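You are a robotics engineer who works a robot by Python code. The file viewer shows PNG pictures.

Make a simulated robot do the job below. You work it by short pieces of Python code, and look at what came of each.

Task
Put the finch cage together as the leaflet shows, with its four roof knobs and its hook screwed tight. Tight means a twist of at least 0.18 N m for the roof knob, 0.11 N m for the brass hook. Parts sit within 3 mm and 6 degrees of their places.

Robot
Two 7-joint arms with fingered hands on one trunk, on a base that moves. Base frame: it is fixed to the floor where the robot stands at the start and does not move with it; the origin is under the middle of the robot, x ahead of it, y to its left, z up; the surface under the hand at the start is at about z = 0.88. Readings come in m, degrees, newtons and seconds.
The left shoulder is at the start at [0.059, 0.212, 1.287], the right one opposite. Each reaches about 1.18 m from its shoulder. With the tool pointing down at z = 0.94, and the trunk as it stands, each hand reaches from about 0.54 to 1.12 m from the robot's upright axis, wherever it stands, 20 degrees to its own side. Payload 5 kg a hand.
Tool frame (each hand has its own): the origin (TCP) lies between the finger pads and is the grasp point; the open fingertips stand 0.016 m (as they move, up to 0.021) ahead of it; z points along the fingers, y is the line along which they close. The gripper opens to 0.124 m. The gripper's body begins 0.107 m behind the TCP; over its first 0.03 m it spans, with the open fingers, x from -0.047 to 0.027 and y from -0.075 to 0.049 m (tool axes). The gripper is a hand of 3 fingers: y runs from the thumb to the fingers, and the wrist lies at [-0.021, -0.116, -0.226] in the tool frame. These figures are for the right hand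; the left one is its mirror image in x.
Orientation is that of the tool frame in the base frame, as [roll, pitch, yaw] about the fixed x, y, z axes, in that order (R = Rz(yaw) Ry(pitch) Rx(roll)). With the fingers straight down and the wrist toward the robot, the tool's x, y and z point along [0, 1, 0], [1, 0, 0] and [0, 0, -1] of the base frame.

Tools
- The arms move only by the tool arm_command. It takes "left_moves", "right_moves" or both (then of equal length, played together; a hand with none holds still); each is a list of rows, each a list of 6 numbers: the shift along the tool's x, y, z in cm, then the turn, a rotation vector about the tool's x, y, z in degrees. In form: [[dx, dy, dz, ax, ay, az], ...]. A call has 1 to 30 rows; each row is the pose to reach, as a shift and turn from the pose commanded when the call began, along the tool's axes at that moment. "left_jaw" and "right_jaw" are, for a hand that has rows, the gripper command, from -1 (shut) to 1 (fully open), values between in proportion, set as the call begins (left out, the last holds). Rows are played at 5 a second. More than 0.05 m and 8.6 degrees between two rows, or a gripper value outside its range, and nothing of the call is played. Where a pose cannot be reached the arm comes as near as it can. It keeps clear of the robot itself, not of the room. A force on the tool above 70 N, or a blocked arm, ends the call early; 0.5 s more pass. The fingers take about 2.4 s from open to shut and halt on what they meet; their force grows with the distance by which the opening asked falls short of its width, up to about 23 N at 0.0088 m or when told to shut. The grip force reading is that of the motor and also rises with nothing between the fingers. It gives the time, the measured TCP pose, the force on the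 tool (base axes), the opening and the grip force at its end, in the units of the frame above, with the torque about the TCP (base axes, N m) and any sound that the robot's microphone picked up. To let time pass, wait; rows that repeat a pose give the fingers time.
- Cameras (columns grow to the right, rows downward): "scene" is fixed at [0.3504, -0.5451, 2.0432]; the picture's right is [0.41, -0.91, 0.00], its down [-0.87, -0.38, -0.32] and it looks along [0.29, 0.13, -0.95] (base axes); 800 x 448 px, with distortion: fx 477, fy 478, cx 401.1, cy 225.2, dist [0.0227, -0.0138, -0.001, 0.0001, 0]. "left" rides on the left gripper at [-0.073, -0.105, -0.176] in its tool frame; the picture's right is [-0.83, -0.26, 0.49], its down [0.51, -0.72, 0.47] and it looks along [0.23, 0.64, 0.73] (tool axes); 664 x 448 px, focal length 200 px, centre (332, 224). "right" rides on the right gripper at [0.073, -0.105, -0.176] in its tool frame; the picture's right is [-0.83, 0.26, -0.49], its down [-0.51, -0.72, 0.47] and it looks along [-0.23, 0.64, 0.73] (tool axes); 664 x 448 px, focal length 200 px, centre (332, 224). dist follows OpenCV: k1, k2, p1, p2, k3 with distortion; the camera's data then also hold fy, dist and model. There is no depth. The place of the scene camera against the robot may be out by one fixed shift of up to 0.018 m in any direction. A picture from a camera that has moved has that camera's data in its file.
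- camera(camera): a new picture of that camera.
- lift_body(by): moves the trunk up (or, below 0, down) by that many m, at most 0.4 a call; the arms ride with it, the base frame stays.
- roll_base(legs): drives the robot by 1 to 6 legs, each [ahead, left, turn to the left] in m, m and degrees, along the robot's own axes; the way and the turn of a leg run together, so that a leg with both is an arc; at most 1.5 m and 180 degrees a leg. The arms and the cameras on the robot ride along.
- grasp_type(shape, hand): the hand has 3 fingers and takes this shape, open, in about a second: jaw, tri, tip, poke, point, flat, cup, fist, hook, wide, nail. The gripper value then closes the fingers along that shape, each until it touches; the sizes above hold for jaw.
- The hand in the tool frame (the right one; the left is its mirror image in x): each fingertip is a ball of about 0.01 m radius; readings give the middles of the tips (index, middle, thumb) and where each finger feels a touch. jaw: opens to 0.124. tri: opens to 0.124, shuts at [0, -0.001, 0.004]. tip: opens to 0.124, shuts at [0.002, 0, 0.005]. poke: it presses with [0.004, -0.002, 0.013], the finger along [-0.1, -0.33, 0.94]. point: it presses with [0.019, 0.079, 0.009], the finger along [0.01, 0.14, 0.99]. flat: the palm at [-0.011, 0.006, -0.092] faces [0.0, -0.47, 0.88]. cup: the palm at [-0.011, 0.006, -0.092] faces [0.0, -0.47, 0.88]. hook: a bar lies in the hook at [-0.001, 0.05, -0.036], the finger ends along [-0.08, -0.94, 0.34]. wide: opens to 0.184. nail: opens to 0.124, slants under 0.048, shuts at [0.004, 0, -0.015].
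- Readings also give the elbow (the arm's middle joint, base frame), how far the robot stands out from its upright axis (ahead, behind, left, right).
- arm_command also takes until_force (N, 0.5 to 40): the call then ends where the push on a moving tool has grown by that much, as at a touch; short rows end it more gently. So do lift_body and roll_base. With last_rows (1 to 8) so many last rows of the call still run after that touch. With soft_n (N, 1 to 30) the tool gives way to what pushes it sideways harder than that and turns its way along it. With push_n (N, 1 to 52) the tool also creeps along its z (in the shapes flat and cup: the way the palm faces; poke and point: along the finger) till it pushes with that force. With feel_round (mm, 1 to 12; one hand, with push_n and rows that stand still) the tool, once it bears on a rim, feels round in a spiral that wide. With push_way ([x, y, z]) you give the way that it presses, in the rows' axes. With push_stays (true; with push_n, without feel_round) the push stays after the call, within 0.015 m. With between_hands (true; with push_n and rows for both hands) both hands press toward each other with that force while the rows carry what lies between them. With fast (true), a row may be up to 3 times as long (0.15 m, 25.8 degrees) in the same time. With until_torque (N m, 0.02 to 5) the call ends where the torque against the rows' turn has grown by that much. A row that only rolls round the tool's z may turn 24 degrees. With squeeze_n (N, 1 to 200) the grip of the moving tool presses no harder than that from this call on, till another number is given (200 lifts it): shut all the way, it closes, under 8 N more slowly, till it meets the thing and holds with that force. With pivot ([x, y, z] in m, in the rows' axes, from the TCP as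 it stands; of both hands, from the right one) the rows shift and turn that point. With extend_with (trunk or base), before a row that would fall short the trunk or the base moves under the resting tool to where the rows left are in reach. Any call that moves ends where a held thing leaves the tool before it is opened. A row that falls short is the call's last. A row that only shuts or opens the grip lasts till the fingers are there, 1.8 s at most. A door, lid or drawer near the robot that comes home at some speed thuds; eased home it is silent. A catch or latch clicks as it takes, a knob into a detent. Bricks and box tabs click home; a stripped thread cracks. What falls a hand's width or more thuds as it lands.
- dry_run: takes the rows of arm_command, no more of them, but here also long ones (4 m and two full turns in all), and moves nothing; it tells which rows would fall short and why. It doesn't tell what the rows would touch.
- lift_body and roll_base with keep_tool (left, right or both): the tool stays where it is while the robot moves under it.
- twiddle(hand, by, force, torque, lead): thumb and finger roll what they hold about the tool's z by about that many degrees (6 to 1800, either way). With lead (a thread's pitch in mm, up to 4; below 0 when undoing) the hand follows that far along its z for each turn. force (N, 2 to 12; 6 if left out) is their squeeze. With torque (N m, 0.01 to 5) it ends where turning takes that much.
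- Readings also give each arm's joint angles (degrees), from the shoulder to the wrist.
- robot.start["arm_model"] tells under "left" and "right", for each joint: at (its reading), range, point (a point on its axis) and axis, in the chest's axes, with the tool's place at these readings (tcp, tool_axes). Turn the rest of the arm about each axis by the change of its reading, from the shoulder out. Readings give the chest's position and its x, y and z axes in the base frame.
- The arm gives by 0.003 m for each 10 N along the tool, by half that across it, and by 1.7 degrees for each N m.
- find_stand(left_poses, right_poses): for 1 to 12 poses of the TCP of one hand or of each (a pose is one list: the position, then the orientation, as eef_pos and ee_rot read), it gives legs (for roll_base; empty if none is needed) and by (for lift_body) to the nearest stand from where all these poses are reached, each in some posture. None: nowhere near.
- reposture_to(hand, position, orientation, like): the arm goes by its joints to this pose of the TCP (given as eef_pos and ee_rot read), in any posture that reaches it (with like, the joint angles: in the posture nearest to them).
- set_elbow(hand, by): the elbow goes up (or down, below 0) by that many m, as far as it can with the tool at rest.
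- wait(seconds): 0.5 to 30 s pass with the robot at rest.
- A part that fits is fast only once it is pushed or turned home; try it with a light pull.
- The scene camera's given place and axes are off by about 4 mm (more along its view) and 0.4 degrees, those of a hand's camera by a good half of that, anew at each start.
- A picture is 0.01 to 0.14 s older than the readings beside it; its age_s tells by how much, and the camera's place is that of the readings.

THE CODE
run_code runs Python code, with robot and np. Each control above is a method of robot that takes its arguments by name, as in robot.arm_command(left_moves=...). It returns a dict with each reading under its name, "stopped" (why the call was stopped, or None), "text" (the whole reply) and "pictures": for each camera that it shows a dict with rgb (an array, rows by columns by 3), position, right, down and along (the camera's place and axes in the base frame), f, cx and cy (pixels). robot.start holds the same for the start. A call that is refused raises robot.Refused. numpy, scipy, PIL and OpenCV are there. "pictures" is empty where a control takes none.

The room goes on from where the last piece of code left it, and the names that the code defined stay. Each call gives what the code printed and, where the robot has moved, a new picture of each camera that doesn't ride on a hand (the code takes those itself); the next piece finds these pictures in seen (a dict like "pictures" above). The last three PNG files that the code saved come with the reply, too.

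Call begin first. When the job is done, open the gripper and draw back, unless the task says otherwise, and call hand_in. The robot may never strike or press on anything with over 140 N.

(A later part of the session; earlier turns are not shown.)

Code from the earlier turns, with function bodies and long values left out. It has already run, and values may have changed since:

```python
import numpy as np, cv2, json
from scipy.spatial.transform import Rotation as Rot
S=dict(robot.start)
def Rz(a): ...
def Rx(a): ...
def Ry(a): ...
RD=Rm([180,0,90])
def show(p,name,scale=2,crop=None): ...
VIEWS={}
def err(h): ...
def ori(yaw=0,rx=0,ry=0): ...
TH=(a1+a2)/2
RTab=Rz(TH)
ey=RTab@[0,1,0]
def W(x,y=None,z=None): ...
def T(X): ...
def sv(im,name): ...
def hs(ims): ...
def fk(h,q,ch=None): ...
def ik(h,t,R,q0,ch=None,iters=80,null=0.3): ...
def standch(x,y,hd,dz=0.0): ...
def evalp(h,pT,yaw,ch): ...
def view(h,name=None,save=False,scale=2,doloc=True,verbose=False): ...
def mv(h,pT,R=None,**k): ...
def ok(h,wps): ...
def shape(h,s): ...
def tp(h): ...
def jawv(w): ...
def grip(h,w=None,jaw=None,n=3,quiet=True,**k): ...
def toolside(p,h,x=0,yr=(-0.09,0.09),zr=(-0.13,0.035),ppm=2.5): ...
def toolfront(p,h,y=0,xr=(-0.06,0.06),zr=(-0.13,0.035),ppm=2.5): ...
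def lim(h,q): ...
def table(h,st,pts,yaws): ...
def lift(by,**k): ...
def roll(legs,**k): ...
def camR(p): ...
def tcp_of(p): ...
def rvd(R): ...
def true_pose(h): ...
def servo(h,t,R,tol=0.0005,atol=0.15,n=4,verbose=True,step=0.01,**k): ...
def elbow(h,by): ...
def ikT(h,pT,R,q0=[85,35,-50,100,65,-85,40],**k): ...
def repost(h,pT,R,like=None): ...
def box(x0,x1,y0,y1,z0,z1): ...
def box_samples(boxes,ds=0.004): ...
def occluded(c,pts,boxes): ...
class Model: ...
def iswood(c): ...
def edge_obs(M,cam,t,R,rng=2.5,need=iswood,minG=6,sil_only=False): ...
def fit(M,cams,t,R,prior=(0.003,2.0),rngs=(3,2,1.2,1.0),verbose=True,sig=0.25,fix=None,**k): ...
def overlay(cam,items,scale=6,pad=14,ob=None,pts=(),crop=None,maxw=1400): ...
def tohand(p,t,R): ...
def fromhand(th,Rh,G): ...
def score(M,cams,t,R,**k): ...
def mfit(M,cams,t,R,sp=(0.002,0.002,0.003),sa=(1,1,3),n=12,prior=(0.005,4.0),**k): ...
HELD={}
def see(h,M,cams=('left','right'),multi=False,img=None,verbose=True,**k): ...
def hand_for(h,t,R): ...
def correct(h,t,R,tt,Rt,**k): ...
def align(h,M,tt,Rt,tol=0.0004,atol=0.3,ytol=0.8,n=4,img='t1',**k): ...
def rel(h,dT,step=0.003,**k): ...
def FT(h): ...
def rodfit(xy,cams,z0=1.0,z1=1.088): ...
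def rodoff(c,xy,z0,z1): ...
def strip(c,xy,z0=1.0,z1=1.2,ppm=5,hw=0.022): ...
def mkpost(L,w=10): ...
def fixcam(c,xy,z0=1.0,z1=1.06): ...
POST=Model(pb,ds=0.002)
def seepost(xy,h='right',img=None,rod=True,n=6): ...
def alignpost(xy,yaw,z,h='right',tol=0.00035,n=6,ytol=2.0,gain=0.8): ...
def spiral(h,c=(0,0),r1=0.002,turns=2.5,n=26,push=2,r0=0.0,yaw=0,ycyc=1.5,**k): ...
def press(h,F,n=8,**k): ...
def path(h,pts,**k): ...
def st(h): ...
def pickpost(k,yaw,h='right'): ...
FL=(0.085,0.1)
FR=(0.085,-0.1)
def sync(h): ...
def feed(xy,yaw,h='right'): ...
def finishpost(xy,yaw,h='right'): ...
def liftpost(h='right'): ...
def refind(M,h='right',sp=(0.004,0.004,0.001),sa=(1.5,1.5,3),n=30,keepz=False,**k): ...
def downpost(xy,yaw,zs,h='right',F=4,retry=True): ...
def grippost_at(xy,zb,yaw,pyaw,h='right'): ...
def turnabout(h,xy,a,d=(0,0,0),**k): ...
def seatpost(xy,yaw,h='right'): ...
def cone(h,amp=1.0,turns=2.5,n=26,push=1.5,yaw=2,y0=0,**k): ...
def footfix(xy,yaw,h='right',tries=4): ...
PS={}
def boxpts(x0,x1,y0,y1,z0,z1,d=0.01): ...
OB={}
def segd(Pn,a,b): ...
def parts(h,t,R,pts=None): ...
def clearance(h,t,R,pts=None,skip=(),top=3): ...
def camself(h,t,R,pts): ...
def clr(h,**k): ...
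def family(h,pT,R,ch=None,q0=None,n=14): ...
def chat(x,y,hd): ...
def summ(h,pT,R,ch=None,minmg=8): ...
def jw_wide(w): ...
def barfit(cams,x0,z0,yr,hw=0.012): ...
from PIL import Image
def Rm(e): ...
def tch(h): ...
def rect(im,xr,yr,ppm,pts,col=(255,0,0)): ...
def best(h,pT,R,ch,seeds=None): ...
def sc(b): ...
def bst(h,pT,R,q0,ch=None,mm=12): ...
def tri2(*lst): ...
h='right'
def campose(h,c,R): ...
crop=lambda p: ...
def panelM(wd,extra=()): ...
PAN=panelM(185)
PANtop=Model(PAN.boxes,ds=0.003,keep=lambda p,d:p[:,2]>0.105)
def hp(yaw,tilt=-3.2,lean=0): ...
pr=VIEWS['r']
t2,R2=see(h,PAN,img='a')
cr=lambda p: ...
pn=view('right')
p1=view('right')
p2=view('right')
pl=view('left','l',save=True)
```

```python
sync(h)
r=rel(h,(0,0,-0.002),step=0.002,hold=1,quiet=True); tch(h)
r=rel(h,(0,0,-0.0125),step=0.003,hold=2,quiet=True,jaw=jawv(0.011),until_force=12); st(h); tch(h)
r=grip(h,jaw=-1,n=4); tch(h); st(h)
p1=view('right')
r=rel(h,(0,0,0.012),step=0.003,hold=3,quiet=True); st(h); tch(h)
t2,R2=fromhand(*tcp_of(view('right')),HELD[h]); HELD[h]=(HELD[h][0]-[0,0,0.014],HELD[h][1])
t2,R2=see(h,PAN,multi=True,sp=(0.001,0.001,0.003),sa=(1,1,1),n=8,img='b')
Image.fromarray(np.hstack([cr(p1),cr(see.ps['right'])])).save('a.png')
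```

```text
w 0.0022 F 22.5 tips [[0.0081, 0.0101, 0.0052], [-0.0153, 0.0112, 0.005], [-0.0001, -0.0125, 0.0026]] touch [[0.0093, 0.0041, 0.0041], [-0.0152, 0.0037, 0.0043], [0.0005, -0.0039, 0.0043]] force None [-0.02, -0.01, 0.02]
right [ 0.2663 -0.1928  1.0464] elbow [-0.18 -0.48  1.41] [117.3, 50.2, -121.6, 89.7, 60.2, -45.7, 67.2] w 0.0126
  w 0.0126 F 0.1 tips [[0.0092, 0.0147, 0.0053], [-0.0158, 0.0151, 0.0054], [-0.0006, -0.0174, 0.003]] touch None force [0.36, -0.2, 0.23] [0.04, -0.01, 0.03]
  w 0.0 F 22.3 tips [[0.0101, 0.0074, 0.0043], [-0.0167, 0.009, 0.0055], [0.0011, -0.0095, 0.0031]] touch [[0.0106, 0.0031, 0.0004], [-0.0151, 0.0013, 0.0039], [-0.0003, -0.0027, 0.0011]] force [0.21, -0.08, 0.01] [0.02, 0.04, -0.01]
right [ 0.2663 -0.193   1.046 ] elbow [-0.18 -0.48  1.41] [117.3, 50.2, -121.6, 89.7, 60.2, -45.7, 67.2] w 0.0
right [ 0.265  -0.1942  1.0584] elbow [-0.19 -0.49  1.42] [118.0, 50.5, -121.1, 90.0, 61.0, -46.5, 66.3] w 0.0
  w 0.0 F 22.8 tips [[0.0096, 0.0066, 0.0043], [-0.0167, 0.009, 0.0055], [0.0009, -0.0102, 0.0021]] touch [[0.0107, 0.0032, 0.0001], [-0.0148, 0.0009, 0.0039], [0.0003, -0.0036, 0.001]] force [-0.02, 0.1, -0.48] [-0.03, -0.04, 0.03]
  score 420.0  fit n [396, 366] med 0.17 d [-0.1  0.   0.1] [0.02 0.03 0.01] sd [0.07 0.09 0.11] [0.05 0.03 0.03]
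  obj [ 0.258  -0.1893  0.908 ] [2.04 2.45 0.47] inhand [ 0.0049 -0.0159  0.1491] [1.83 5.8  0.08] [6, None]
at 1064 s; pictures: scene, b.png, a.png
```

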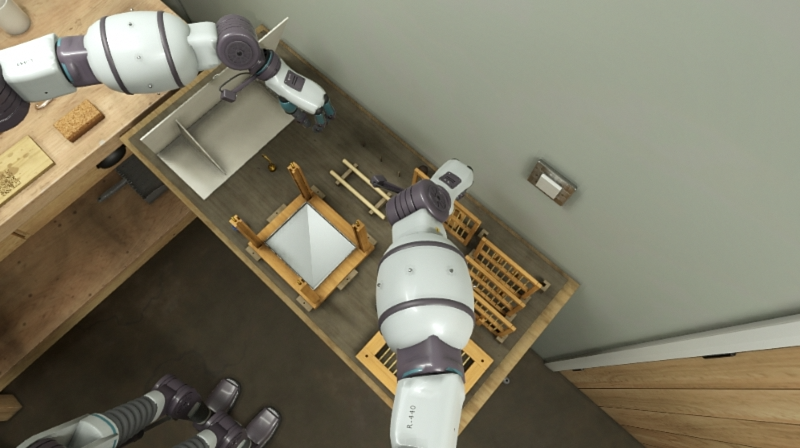

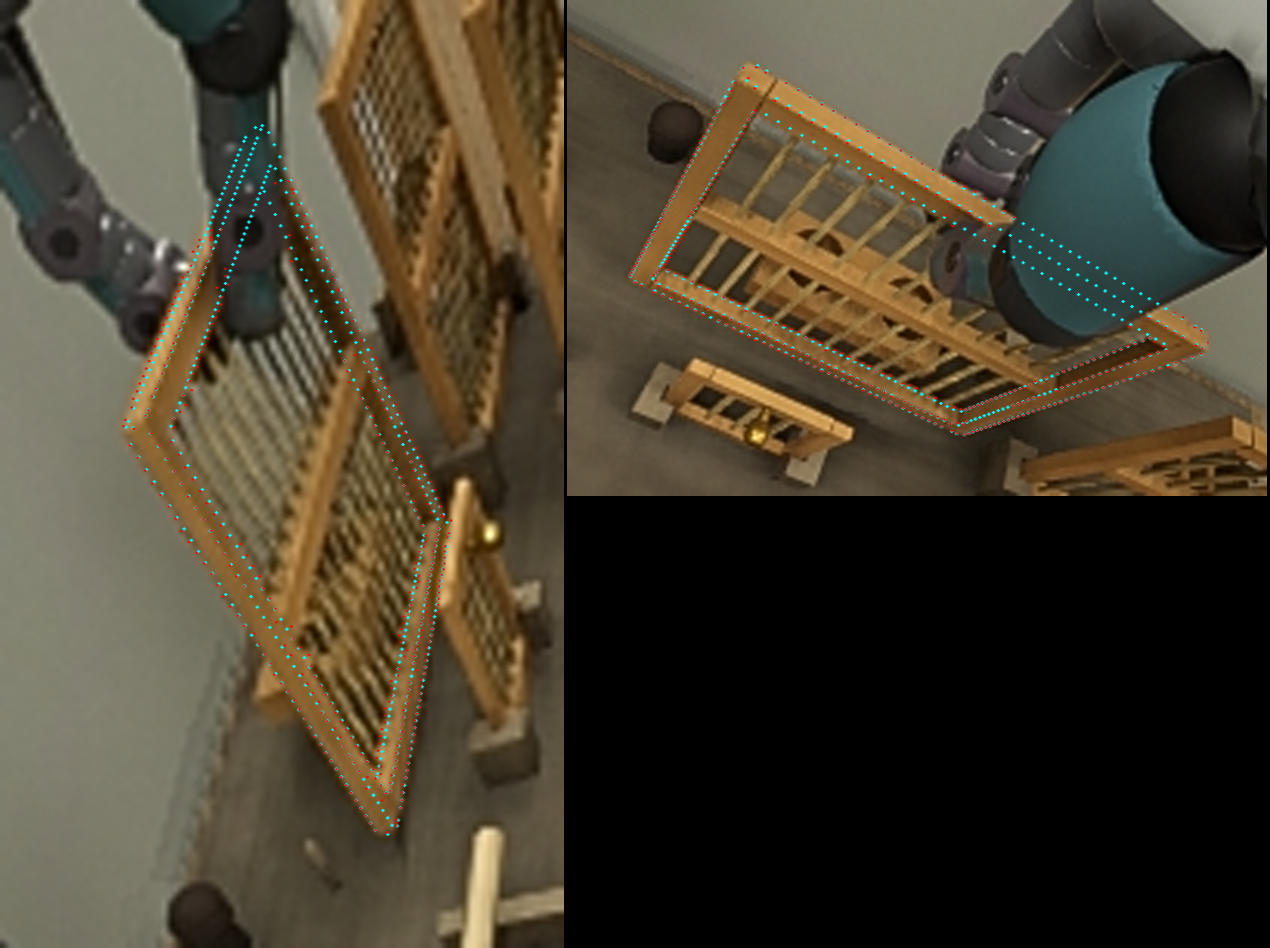

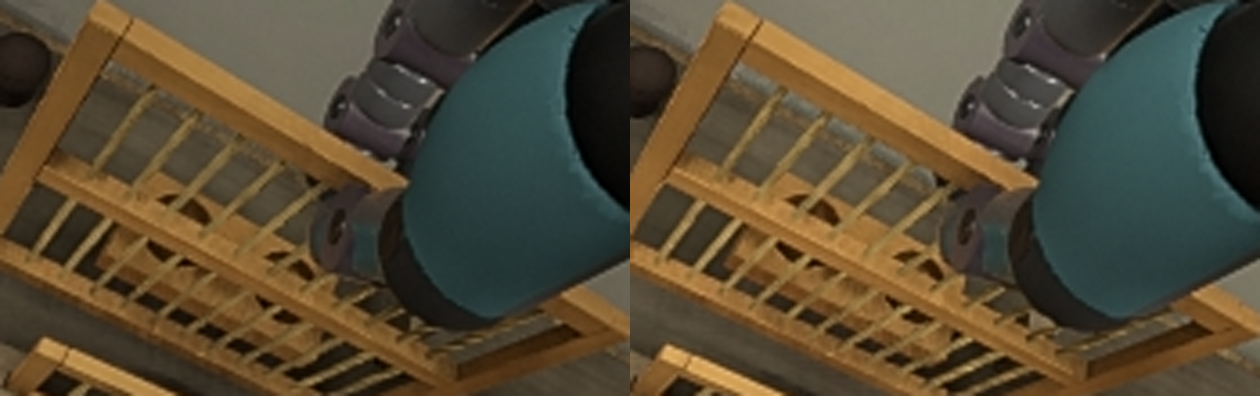

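```python
lift(0.022); tch(h)
r=path(h,[((0.262,-0.19,1.20),hp(0.3,-5.5)),((0.24,-0.16,1.262),hp(5,-5.5))],step=0.02,hold=2); st(h); tch(h)
t2,R2=see(h,PAN,multi=True,sp=(0.002,0.002,0.001),sa=(1,1,1),n=8,img='b')
for tl in(-3.2,-5.8): print(tl,bst('right',(0.1,0,1.23),hp(180,tl),[135,35,-125,85,150,-80,-100],mm=5))
```

```text
lift None [-0.0466, 0.0029, 1.3759] [-0.557, 0.006] [0.2036 0.1713 1.0512] [ 0.2702 -0.1946  1.0771]
  w 0.0 F 23.0 tips [[0.0096, 0.0066, 0.0043], [-0.0167, 0.009, 0.0055], [0.0015, -0.0088, 0.0028]] touch [[0.0109, 0.0024, -0.0004], [-0.0152, 0.0008, 0.0042], [0.0003, -0.004, 0.0009]] force None [-0.1, -0.11, -0.01]
right [ 0.2357 -0.1565  1.2658] elbow [-0.2  -0.49  1.33] [88.1, 50.0, -62.3, 92.8, 54.8, -78.6, 42.5] w 0.0
  w 0.0 F 22.7 tips [[0.0097, 0.0064, 0.0042], [-0.0167, 0.009, 0.0055], [-0.0012, -0.0099, 0.0027]] touch [[0.0102, 0.0019, -0.0018], [-0.0149, 0.0004, 0.004], [-0.0004, -0.0027, 0.0016]] force [-0.14, -0.09, -0.73] [-0.04, 0.02, -0.01]
  score 310.9  fit n [232, 380] med 0.2 d [-0.  0.  0.] [ 0. -0.  0.] sd [0.06 0.15 0.09] [0.06 0.03 0.03]
  obj [ 0.2364 -0.1483  1.1142] [ 3.69 -1.23  7.01] inhand [ 0.0092 -0.0119  0.1497] [3.89 4.09 1.68] [7, 2]
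-3.2 (1.53, 7, 6, 0.037, 0.09, ('wrist', 'wall'))
-5.8 None
at 1068 s; pictures: scene, b.png
```

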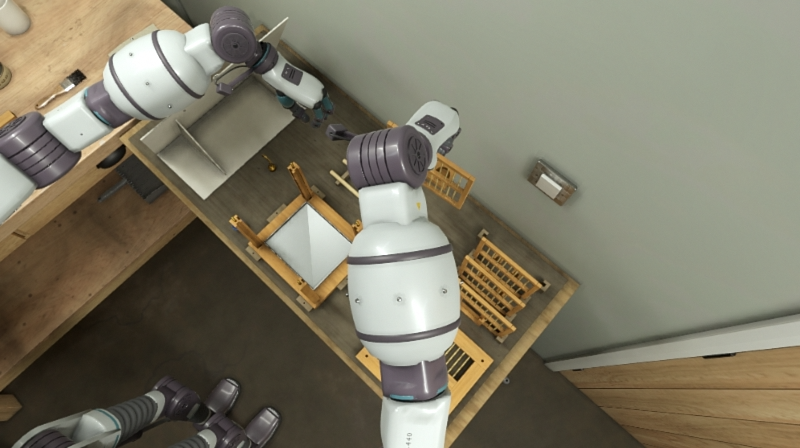

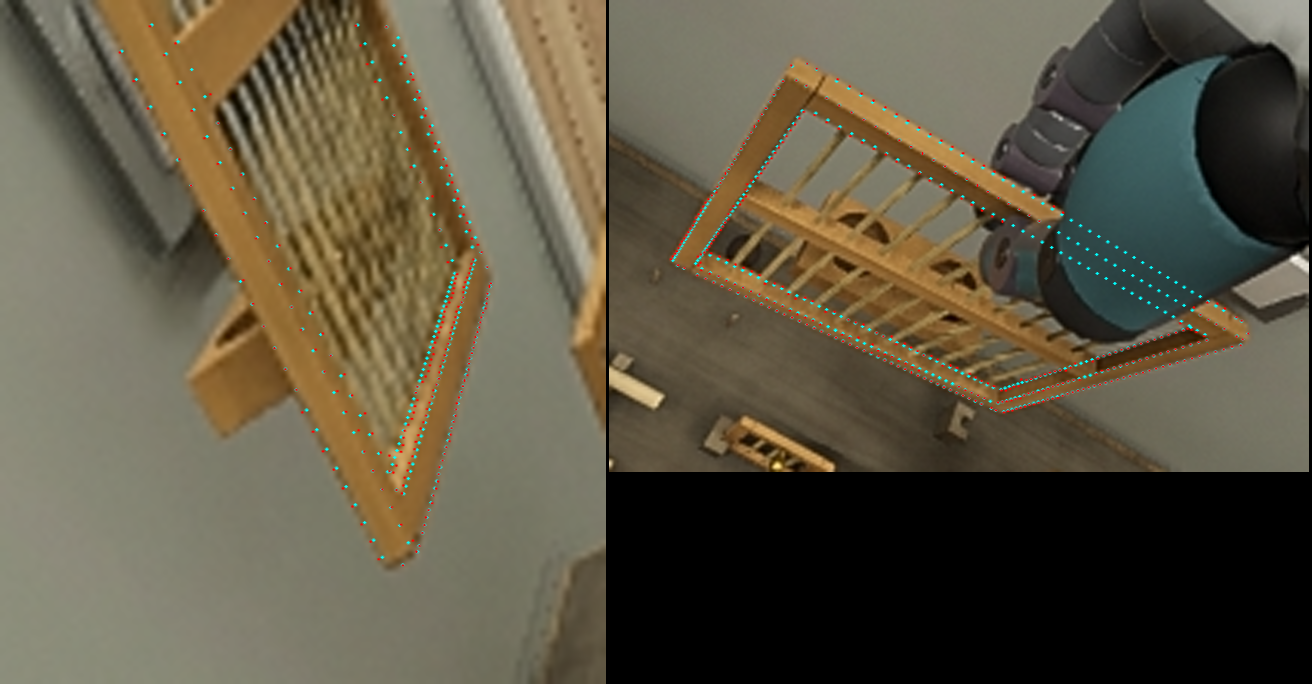

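```python
st('left'); clr('left')
elbow('left',1.33-T(S['left_elbow'])[2]); clr('left')
def hold_at(h,pT,yaw,rx=0,ry=0):
    t,R=hand_for(h,W(pT),RTab@Rx(rx)@Ry(ry)@Rz(yaw)); return T(t),R
w=[hold_at(h,(0.12,-0.08,1.118),40),hold_at(h,(0,0,1.118),85)]
r=path(h,w,step=0.02,astep=5,hold=0); st(h); tch(h)
r=path(h,[hold_at(h,(0,0,0.965),85)],step=0.015,hold=2); st(h); tch(h)
t2,R2=see(h,PAN,multi=True,sp=(0.002,0.002,0.001),sa=(1,1,1),n=8,img='b')
```

```text
left [0.2005 0.1697 1.058 ] elbow [-0.25  0.42  1.21] [74.4, 20.0, -53.8, 63.8, 79.3, -72.7, -38.2] w 0.005
  clear left [(0.001, 'fore', 'leaflet'), (0.014, 'fore2', 'leaflet'), (0.052, 'fore1', 'leaflet')] camself 0.026
elbow None [-0.242   0.4598  1.3303] [92.8, 25.2, -92.0, 63.6, 110.3, -53.4, -40.1] (array([0., 0., 0.]), array([0., 0., 0.]))
  clear left [(0.064, 'fore', 'leaflet'), (0.065, 'wrist', 'leaflet'), (0.082, 'fore1', 'leaflet')] camself 0.05
right [-0.0048  0.004   1.2724] elbow [-0.2  -0.49  1.31] [83.7, 50.0, -56.4, 111.0, 96.5, -73.3, -16.6] w 0.0
  w 0.0 F 23.0 tips [[0.0097, 0.0064, 0.0042], [-0.0167, 0.009, 0.0055], [-0.0012, -0.0099, 0.0027]] touch [[0.0106, 0.0017, -0.0011], [-0.0145, 0.0011, 0.004], [-0.0007, -0.0028, 0.0003]] force None [-0.02, 0.01, -0.02]
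right [-0.0067  0.0022  1.1182] elbow [-0.23 -0.51  1.25] [71.3, 52.1, -60.7, 112.7, 88.0, -62.7, -21.3] w 0.0
  w 0.0 F 23.6 tips [[0.0086, 0.0067, 0.0035], [-0.0156, 0.008, 0.004], [-0.0012, -0.0099, 0.0027]] touch [[0.009, 0.0024, -0.0006], [-0.0166, 0.0008, 0.0043], [-0.0007, -0.0024, 0.0005]] force [0.03, 0.0, -0.86] [-0.02, 0.0, -0.02]
  score 293.1  fit n [212, 385] med 0.23 d [ 0.1 -0.2 -0.2] [-0.12 -0.01 -0.07] sd [0.06 0.09 0.07] [0.04 0.03 0.04]
  obj [-0.0068  0.0053  0.9687] [ 1.33 -0.45 83.05] inhand [ 0.0114 -0.0088  0.1494] [ 4.53  3.08 -0.44] [5, 4]
at 1076 s; pictures: scene, b.png
```

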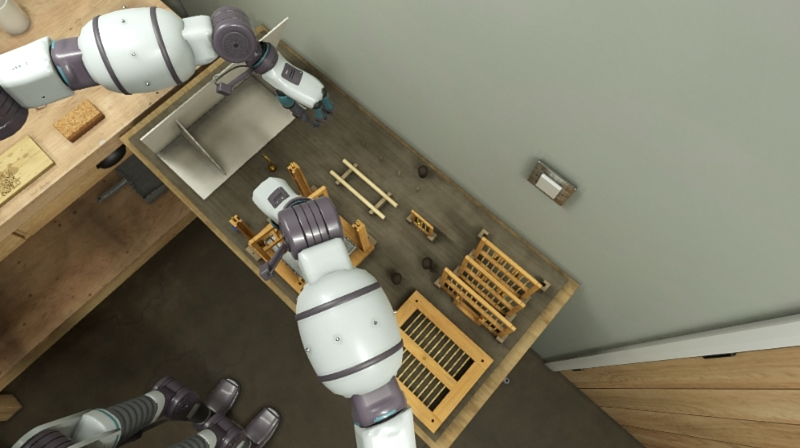

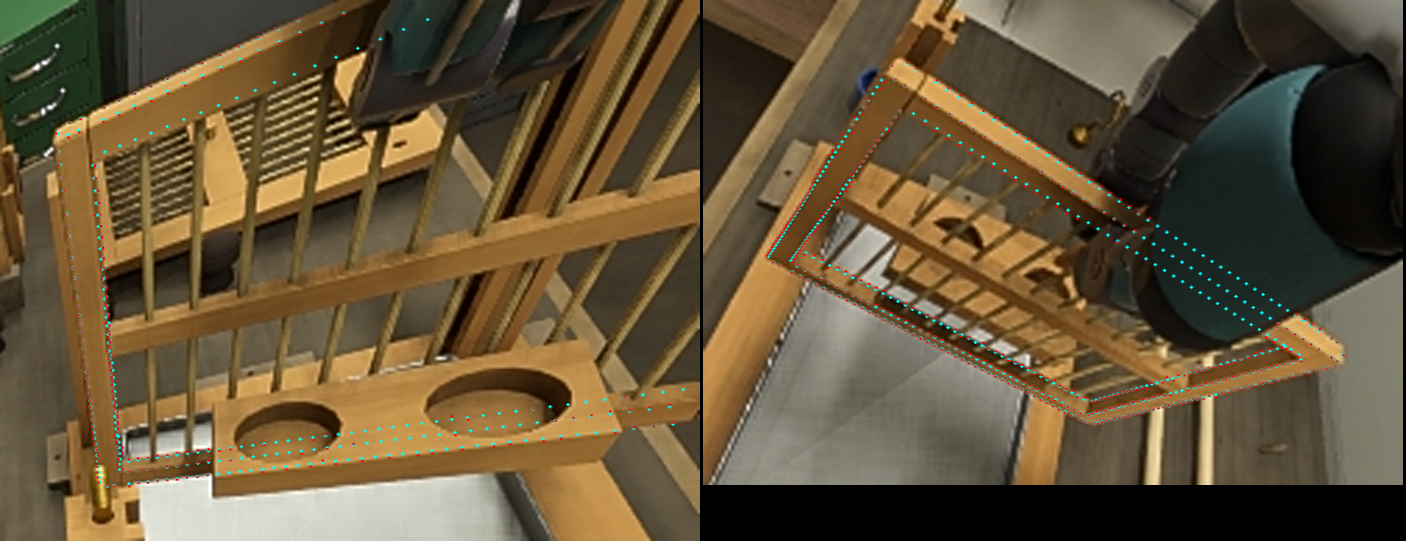

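```python
VIEWS['shelfL']=see.ps['left']; SHP=(t2,R2)
sync(h)
elbow(h,1.49-T(S['right_elbow'])[2]); tch(h)
r=path(h,[hold_at(h,(0,0,0.962),118)],step=0.015,astep=6,hold=0); st(h); clr(h)
elbow(h,1.52-T(S['right_elbow'])[2]); tch(h)
r=path(h,[hold_at(h,(0,0,0.962),150)],astep=7,hold=0); st(h); clr(h)
r=path(h,[hold_at(h,(0,0,0.962),180)],astep=7,hold=2); st(h); clr(h); tch(h)
t2,R2=see(h,PAN,multi=True,sp=(0.002,0.002,0.001),sa=(1,1,1),n=8,img='b')
```

```text
elbow None [-0.2174 -0.4959  1.4845] [121.0, 50.7, -124.2, 112.6, 114.3, -30.4, -30.1] (array([0., 0., 0.]), array([0., 0., 0.]))
  w 0.0 F 22.9 tips [[0.008, 0.0073, 0.0036], [-0.0167, 0.0083, 0.0046], [-0.0012, -0.0099, 0.0027]] touch [[0.0093, 0.0027, 0.0], [-0.0154, 0.0016, 0.0044], [-0.0011, -0.002, 0.0021]] force None [-0.02, 0.01, 0.0]
right [0.0014 0.0018 1.1117] elbow [-0.18 -0.46  1.43] [108.5, 47.1, -109.1, 99.2, 132.8, -57.1, -75.1] w 0.0
  clear right [(0.13, 'palm', 'postNL'), (0.142, 'palm', 'postFL'), (0.147, 'wrist', 'postFR')] camself 0.026
elbow None [-0.1789 -0.4323  1.5143] [123.4, 40.8, -131.1, 99.2, 151.2, -48.8, -88.2] (array([ 2.8,  0.5, -0.8]), array([-0.39,  0.08,  0.03]))
  w 0.0 F 22.9 tips [[0.008, 0.0073, 0.0036], [-0.0167, 0.0083, 0.0046], [-0.001, -0.0084, 0.0035]] touch [[0.0095, 0.0033, 0.0002], [-0.0149, 0.0003, 0.0038], [-0.0009, -0.0022, 0.0024]] force None [-0.01, 0.04, -0.02]
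right [0.0007 0.0005 1.1116] elbow [-0.15 -0.4   1.44] [109.6, 38.2, -112.1, 88.8, 140.6, -77.3, -104.6] w 0.0
  clear right [(0.132, 'palm', 'postNL'), (0.141, 'palm', 'postNR'), (0.147, 'palm', 'postFR')] camself 0.006
right [-0.0002  0.001   1.1115] elbow [-0.13 -0.34  1.44] [108.6, 30.8, -111.2, 82.9, 136.5, -95.0, -126.1] w 0.0
  clear right [(0.136, 'palm', 'postNR'), (0.138, 'palm', 'postNL'), (0.151, 'palm', 'postFR')] camself 0.02
  w 0.0 F 23.0 tips [[0.008, 0.0073, 0.0036], [-0.0167, 0.0083, 0.0046], [-0.001, -0.0084, 0.0035]] touch [[0.0099, 0.003, 0.0], [-0.0146, 0.0003, 0.0044], [-0.0011, -0.0021, 0.0017]] force [-0.11, -0.26, -0.8] [-0.01, 0.02, 0.01]
  score 403.6  fit n [327, 359] med 0.15 d [0. 0. 0.] [ 0. -0.  0.] sd [0.03 0.06 0.08] [0.03 0.02 0.02]
  obj [-0.0008 -0.0019  0.962 ] [  0.39   2.37 179.89] inhand [ 0.0139 -0.0081  0.1488] [ 5.66  2.92 -0.54] [6, 4]
at 1085 s; pictures: scene, b.png
```

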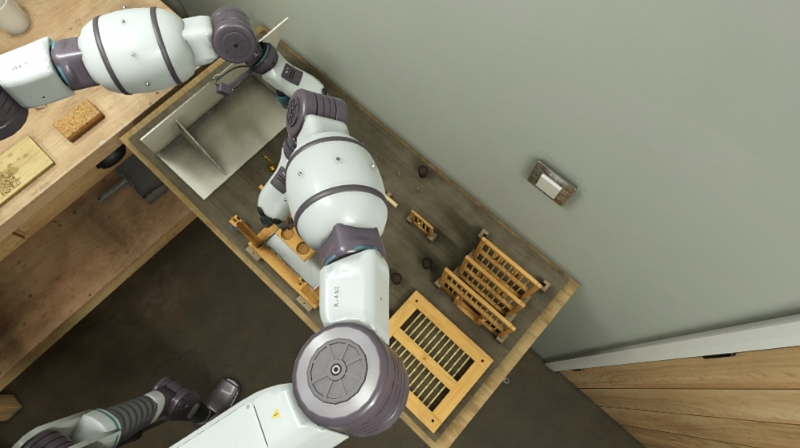

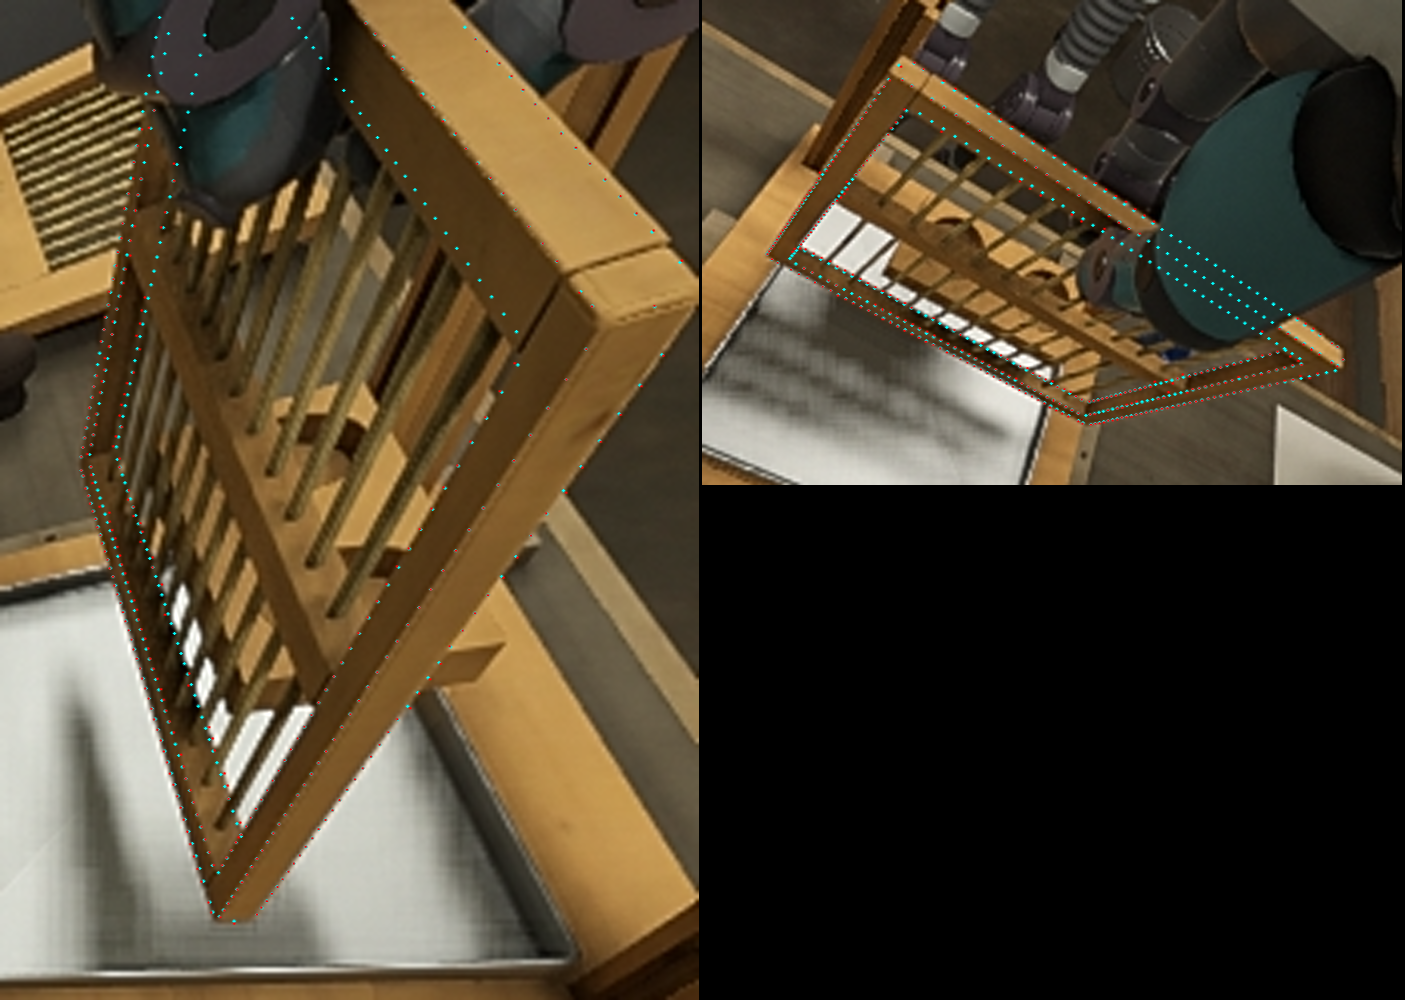

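```python
def grooves(keys,cams,verbose=True):
    out={}
    for k in keys:
        t,R=fit(POST,cams,*PS[k],prior=(0.0007,0.3),verbose=False); top_=t+R@[0,0,0.17]
        out[k]=(t,R)
        if verbose: print('  post',k,'top',np.round((T(top_)-[k[0],k[1],0])*1000,1),'yaw',round((np.degrees(np.arctan2(*(RTab.T@R)[1::-1,0]))+45)%90-45,2),[len(o[0]) for o in fit.ob])
    return out
def corners(t,R,w=0.0925):
    c=sorted([T(t+R@[0,s*w,0]) for s in(1,-1)],key=lambda p:-(p[1]+p[0])); print('  corners',[np.round(x*1000,1) for x in c]); return c
r=path(h,[hold_at(h,(0,0,1.103),180)],step=0.02,hold=0); st(h)
r=path(h,[hold_at(h,(0.085,0,1.103),180)],step=0.015,hold=1); st(h); clr(h); print(err(h))
t2,R2=see(h,PAN,multi=True,sp=(0.002,0.002,0.001),sa=(1,1,1),n=8,img='b'); corners(t2,R2)
g=grooves([FL,FR],list(see.ps.values()))
show(see.ps['left'],'l',2)
```

```text
right [ 0.0016 -0.0008  1.2509] elbow [-0.14 -0.35  1.5 ] [116.5, 31.4, -107.3, 81.6, 142.7, -103.4, -122.3] w 0.0
right [0.0872 0.0022 1.2517] elbow [-0.12 -0.29  1.48] [113.3, 24.1, -106.8, 62.3, 140.0, -111.4, -131.1] w 0.0
  clear right [(np.float64(0.103), 'wrist', 'wall'), (np.float64(0.111), 'fore1', 'wall'), (np.float64(0.137), 'cam', 'wall')] camself 0.021
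(array([ 3.6,  2. , -1. ]), array([-0.36,  0.11, -0.11]))
  score 130.7  fit n [53, 274] med 0.26 d [ 0. -0. -0.] [-0.01  0.01 -0.02] sd [0.08 0.14 0.21] [0.08 0.06 0.06]
  obj [ 0.0845 -0.0031  1.0996] [  0.08   5.97 179.26] inhand [ 0.0192 -0.0057  0.1511] [ 9.16  2.96 -1.18] [6, 7]
  corners [array([  85.5,   89.2, 1093.5]), array([  83.5,  -95.4, 1105.8])]
  post (0.085, 0.1) top [  -0.4   -0.4 1073.5] yaw 0.05 [235, 408]
  post (0.085, -0.1) top [  -0.2    0.9 1073.9] yaw -0.02 [334, 292]
at 1089 s; pictures: scene, b.png, l.png
```

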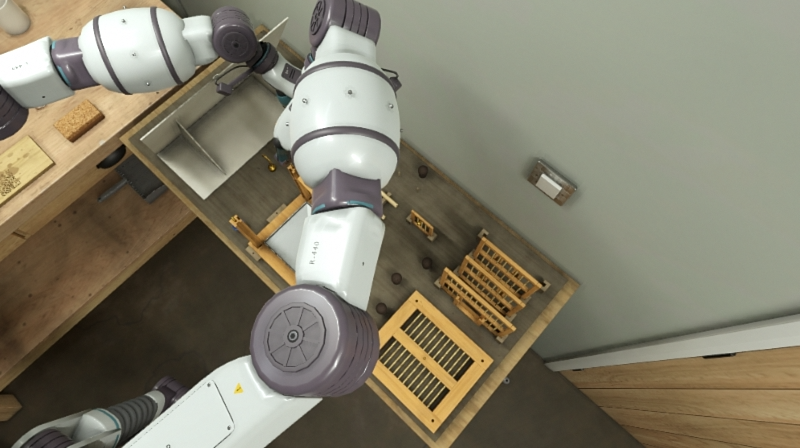

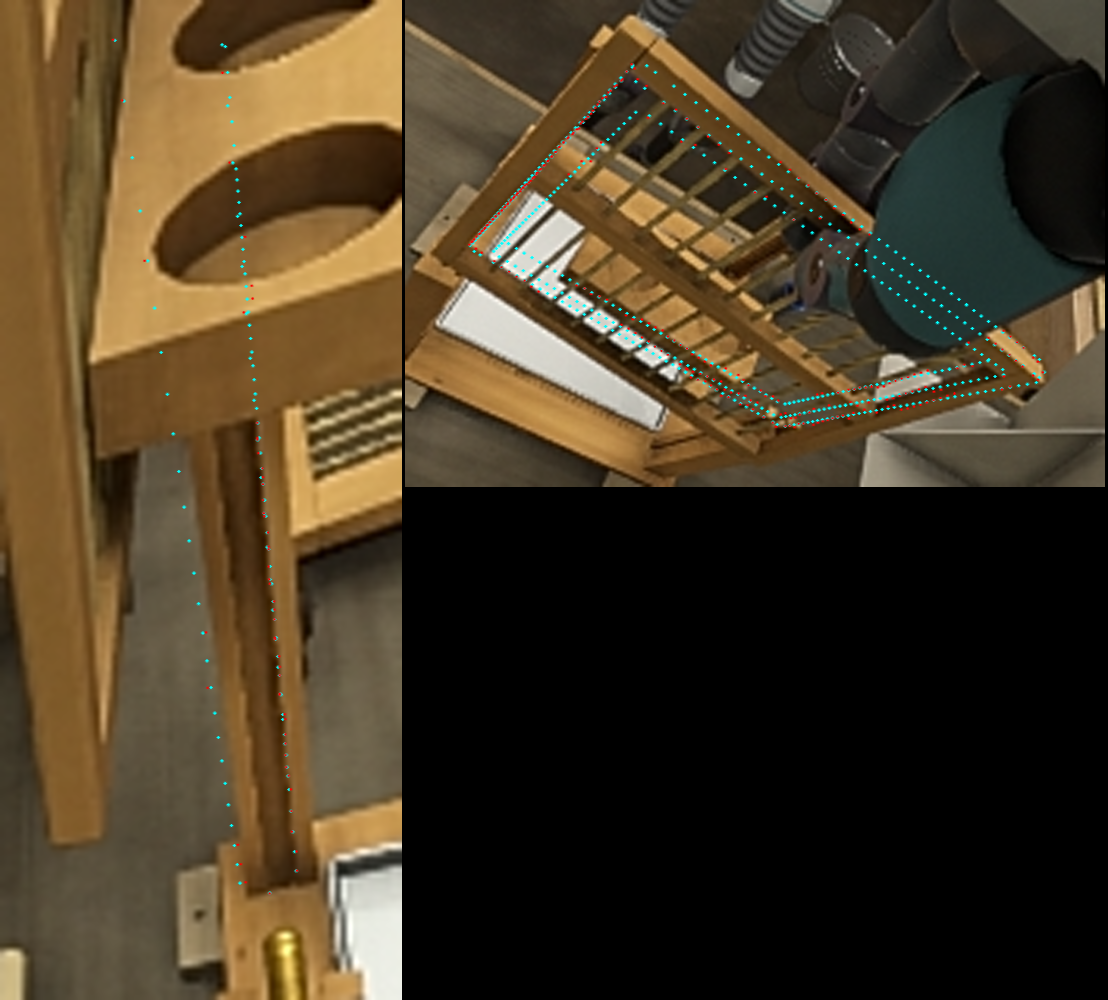

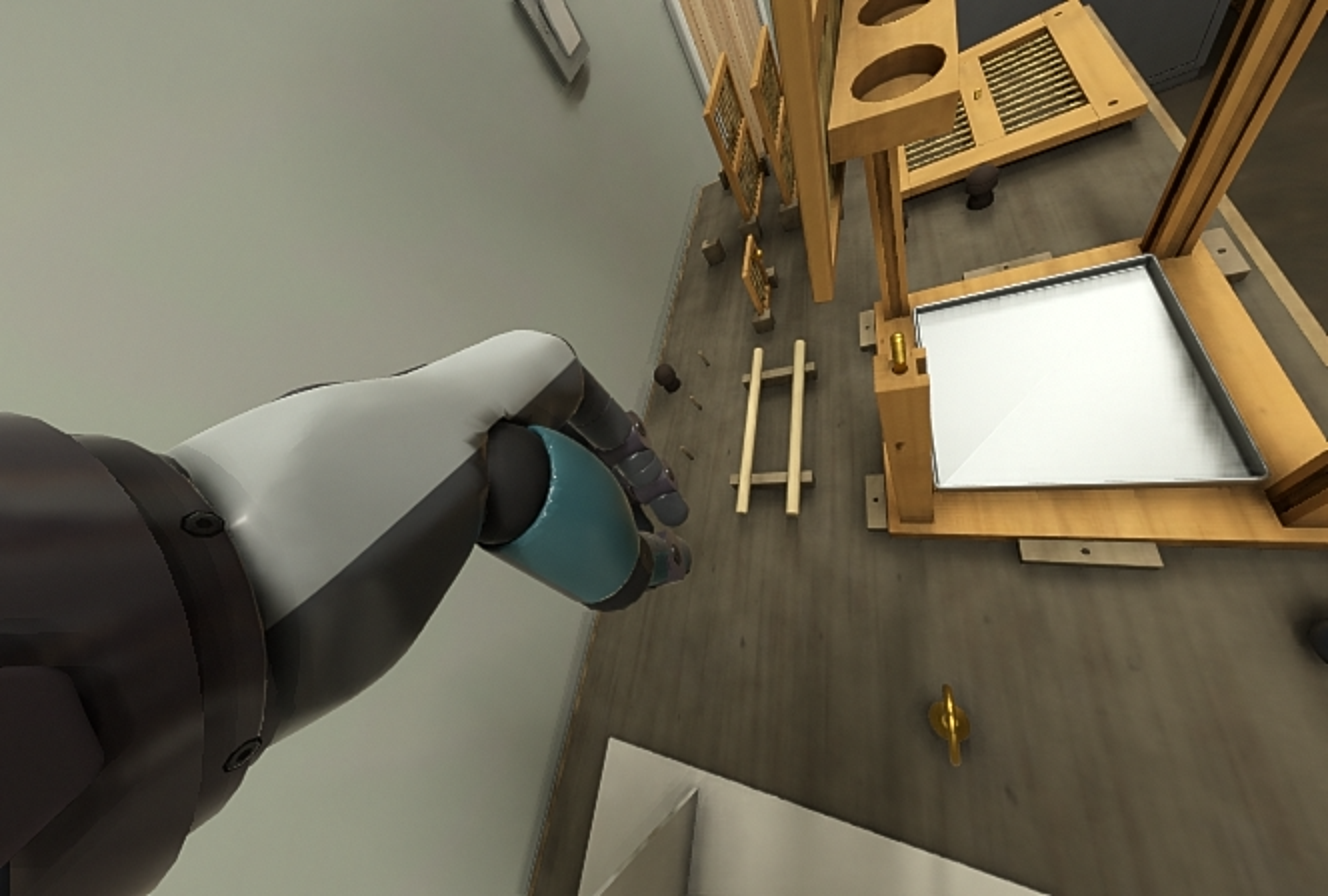

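```python
tch(h)
def wide_fit(M,h,cams,n=40,sa=(4,5,3),sp=(0.002,0.002,0.002),seed=0,G=None):
    rng=np.random.default_rng(seed); th,Rh=tcp_of([c for c in cams if c['hand']==h][0]); G=G or HELD[h]; t0,R0=fromhand(th,Rh,G); res=[]
    for i in range(n):
        d=Rot.from_rotvec(R0@(rng.normal(0,1,3)*np.radians(sa))*(i>0)).as_matrix(); t=th+d@(t0-th)+R0@(rng.normal(0,1,3)*sp)*(i>0); R=d@R0
        t,R=fit(M,cams,t,R,prior=(0.008,4.0),rngs=(4,3,2,1.2),verbose=False); res.append((score(M,cams,t,R),t,R))
    res.sort(key=lambda x:-x[0]); print('  scores',[round(x[0]) for x in res[:6]])
    t,R=fit(M,cams,res[0][1],res[0][2],prior=(0.005,4),rngs=(1.2,1.0)); HELD[h]=tohand([c for c in cams if c['hand']==h][0],t,R); return t,R
def rep(t,R,yaw):
    print('  obj',T(t),'rot',np.round(rvd(RTab.T@R@Rz(-yaw)),2),'inhand',HELD[h][0],np.round(rvd(RD@HELD[h][1]),2))
cams=list(see.ps.values())
th,Rh=tcp_of(see.ps['right']); t0,R0=fromhand(th,Rh,HELD[h]); d=RTab@Ry(-9)@RTab.T
G0=tohand(see.ps['right'],th+d@(t0-th),d@R0)
t2,R2=wide_fit(PAN,h,cams,n=30,sa=(3,2,2),G=G0); rep(t2,R2,180); corners(t2,R2)
sv(hs([overlay(c,[(PAN,t2,R2)],pad=20,ob=o,maxw=700) for c,o in zip(cams,fit.ob)]),'b')
```

```text
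w 0.0 F 23.0 tips [[0.0076, 0.0058, 0.0039], [-0.0159, 0.0053, 0.0038], [-0.0027, -0.0067, 0.0029]] touch [[0.0051, 0.0022, 0.0013], [-0.0109, 0.0004, 0.002], [0.0, -0.0014, 0.0019]] force None [-0.01, -0.02, 0.0]
  scores [199, 169, 162, 143, 136, 134]
  fit n [118, 312] med 0.19 d [ 0.2 -0.  -0.2] [-0.03  0.   -0.15] sd [0.06 0.11 0.13] [0.05 0.05 0.05]
  obj [ 0.1038 -0.0045  1.1069] rot [-4.53 -6.64 -4.16] inhand [ 0.0201 -0.0246  0.1427] [ 9.81  9.81 -4.41]
  corners [array([ 110.9,   87.5, 1100. ]), array([  96.7,  -96.5, 1113.8])]
at 1089 s; pictures: b.png
```

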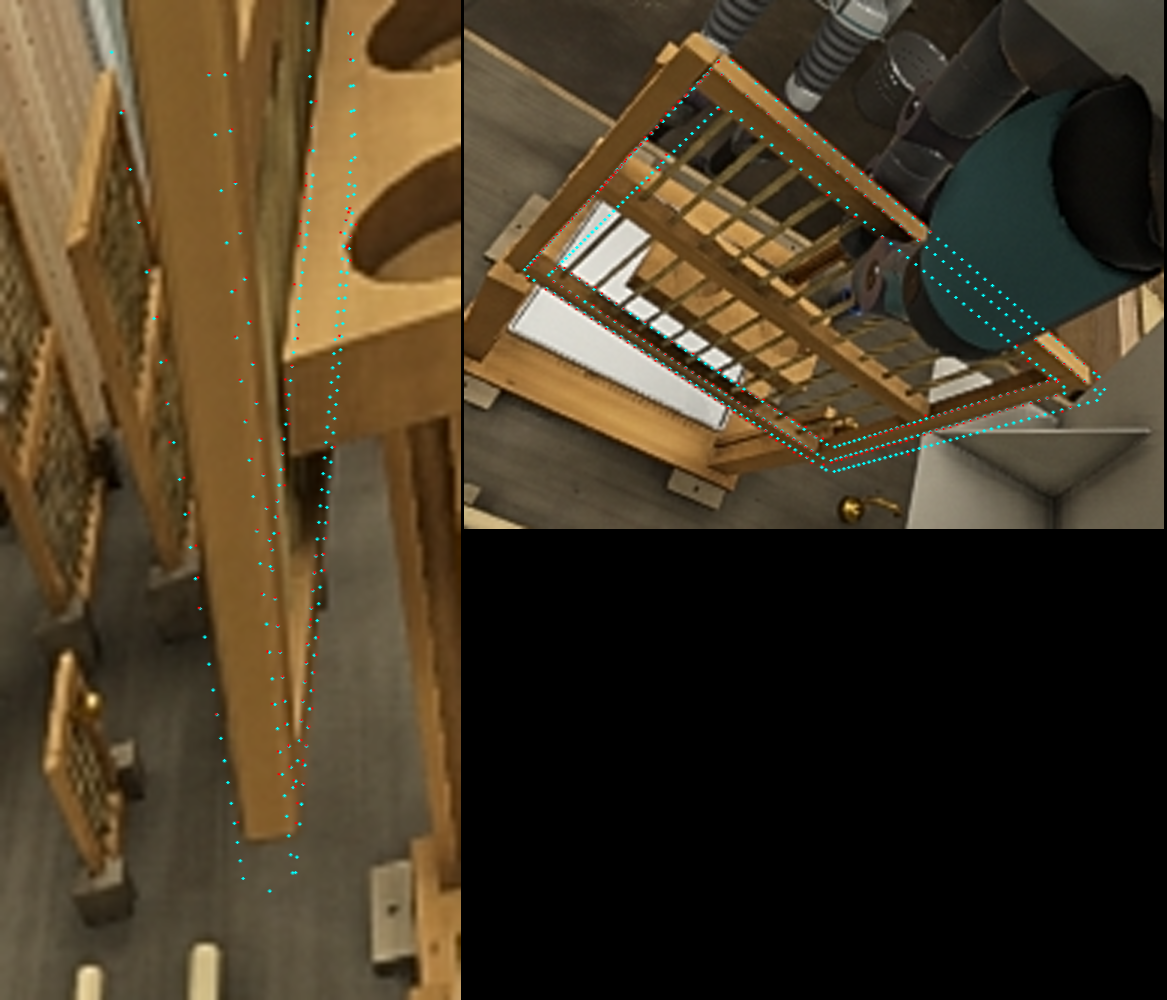

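```python
G0=tohand(see.ps['right'],t2-ey*0.007,R2)
t2,R2=wide_fit(PAN,h,cams,n=16,sa=(1.2,1,1),sp=(0.001,0.002,0.002),G=G0); rep(t2,R2,180); corners(t2,R2)
sv(hs([overlay(c,[(PAN,t2,R2)],pad=20,ob=o,maxw=700) for c,o in zip(cams,fit.ob)]),'b')
for pT,rx in(((0.085,0,1.08),0),((0.085,0,0.908),0)):
    a,b=hold_at(h,pT,180,rx); print(a,np.round(rvd(b@ori(180).T)@RTab,1),bst('right',a,b,[135,35,-125,85,150,-80,-100],mm=2))
```

```text
scores [249, 249, 249, 249, 249, 249]
  fit n [144, 356] med 0.23 d [-0.  0.  0.] [0.01 0.   0.02] sd [0.06 0.08 0.12] [0.05 0.04 0.04]
  obj [ 0.1036 -0.0135  1.1088] rot [-4.51 -6.54 -3.85] inhand [ 0.0289 -0.0242  0.14  ] [ 9.8   9.69 -4.1 ]
  corners [array([ 110.2,   78.5, 1101.9]), array([  97. , -105.6, 1115.7])]
[0.0839 0.0035 1.225 ] [9.8 9.7 4.1] (1.51, 4, 6, 0.046, 0.082, ('wrist', 'wall'))
[0.0839 0.0035 1.053 ] [9.8 9.7 4.1] (1.44, 5, 5, 0.068, 0.077, ('palm', 'postFR'))
at 1089 s; pictures: b.png
```

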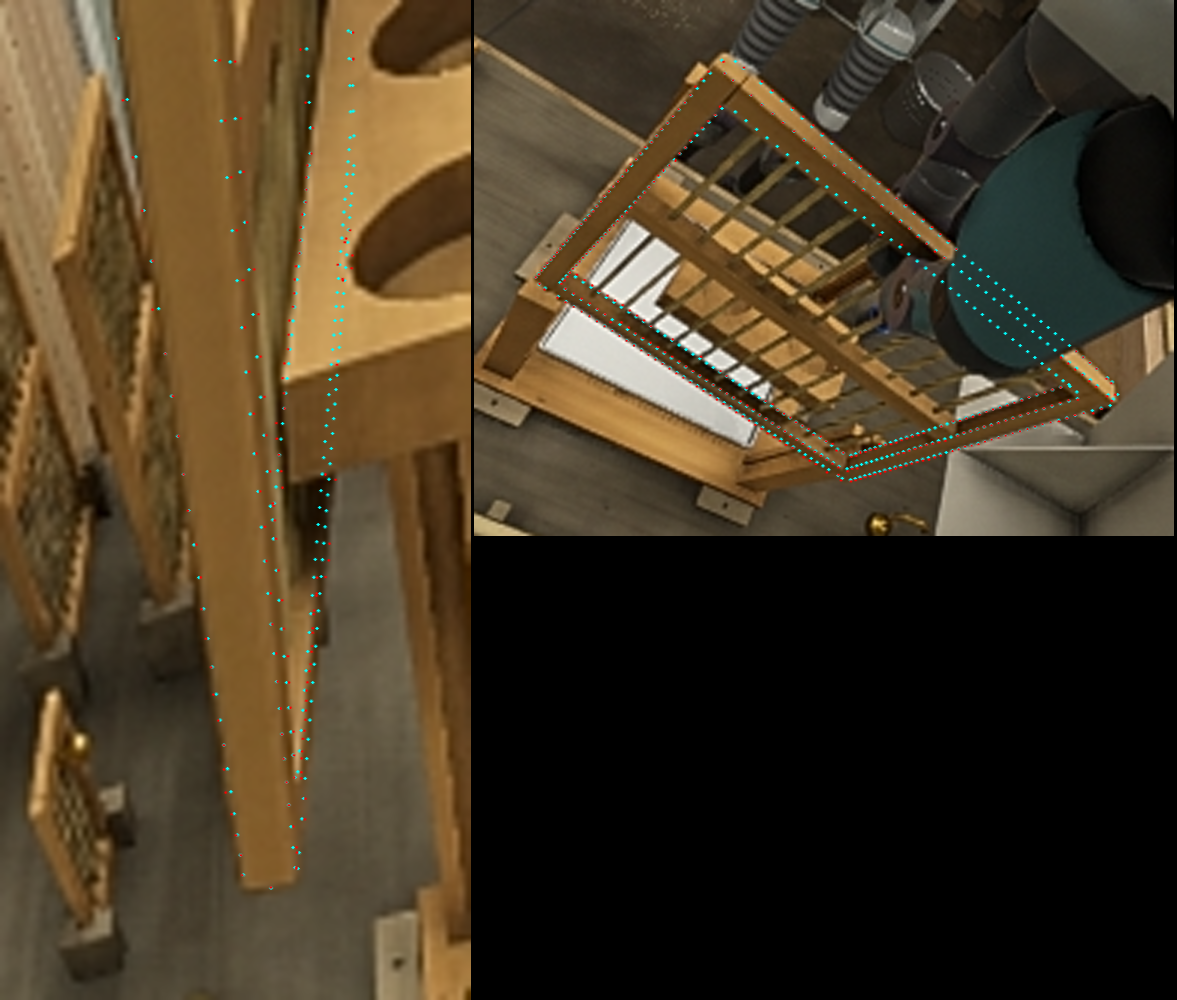

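```python
def look2(M,yaw,img='b',n=8,sa=(1,1,1),w=0.0925):
    ps={c:view(c) for c in('left','right')}; see.ps=ps; cams=list(ps.values())
    t,R=wide_fit(M,h,cams,n=n,sa=sa,sp=(0.001,0.001,0.001)); rep(t,R,yaw); corners(t,R,w)
    if img: sv(hs([overlay(c,[(M,t,R)],pad=25,ob=o,maxw=700) for c,o in zip(cams,fit.ob)]),img)
    return t,R
sync(h)
elbow(h,1.53-T(S['right_elbow'])[2]); sync(h)
r=path(h,[hold_at(h,(0.0847,0.0,1.103),180,-1.5,-1.5)],step=0.01,astep=2,hold=2); st(h); clr(h); print(err(h)); tch(h)
t2,R2=look2(PAN,180)
```

```text
elbow None [-0.1309 -0.2715  1.5262] [120.7, 21.4, -121.9, 62.7, 149.8, -106.8, -137.6] (array([0., 0., 0.]), array([0., 0., 0.]))
right [0.08   0.0067 1.2472] elbow [-0.12 -0.27  1.5 ] [116.5, 20.9, -117.0, 59.1, 149.9, -112.9, -140.0] w 0.0
  clear right [(np.float64(0.092), 'wrist', 'wall'), (np.float64(0.1), 'fore1', 'wall'), (np.float64(0.124), 'cam', 'wall')] camself 0.035
(array([-0. , -0.6, -0.6]), array([0.14, 0.17, 0.07]))
  w 0.0 F 22.6 tips [[0.0058, 0.0074, 0.0043], [-0.0149, 0.0036, 0.0022], [0.0017, -0.0077, 0.0022]] touch [[0.0076, 0.0014, 0.0034], [-0.0179, -0.0009, 0.0013], [0.0028, -0.002, 0.0025]] force [-0.24, 0.14, -0.59] [0.0, -0.05, -0.02]
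  scores [186, 142, 136, 136, 123, 120]
  fit n [84, 327] med 0.16 d [-0.  0. -0.] [-0.  0. -0.] sd [0.07 0.09 0.13] [0.05 0.05 0.05]
  obj [ 0.0868 -0.0067  1.1057] rot [-2.53 -1.8  -1.92] inhand [ 0.0358 -0.0263  0.1367] [10.74 10.39 -6.12]
  corners [array([  89.9,   85.7, 1101.7]), array([  83.6,  -99.1, 1109.7])]
at 1092 s; pictures: scene, b.png
```

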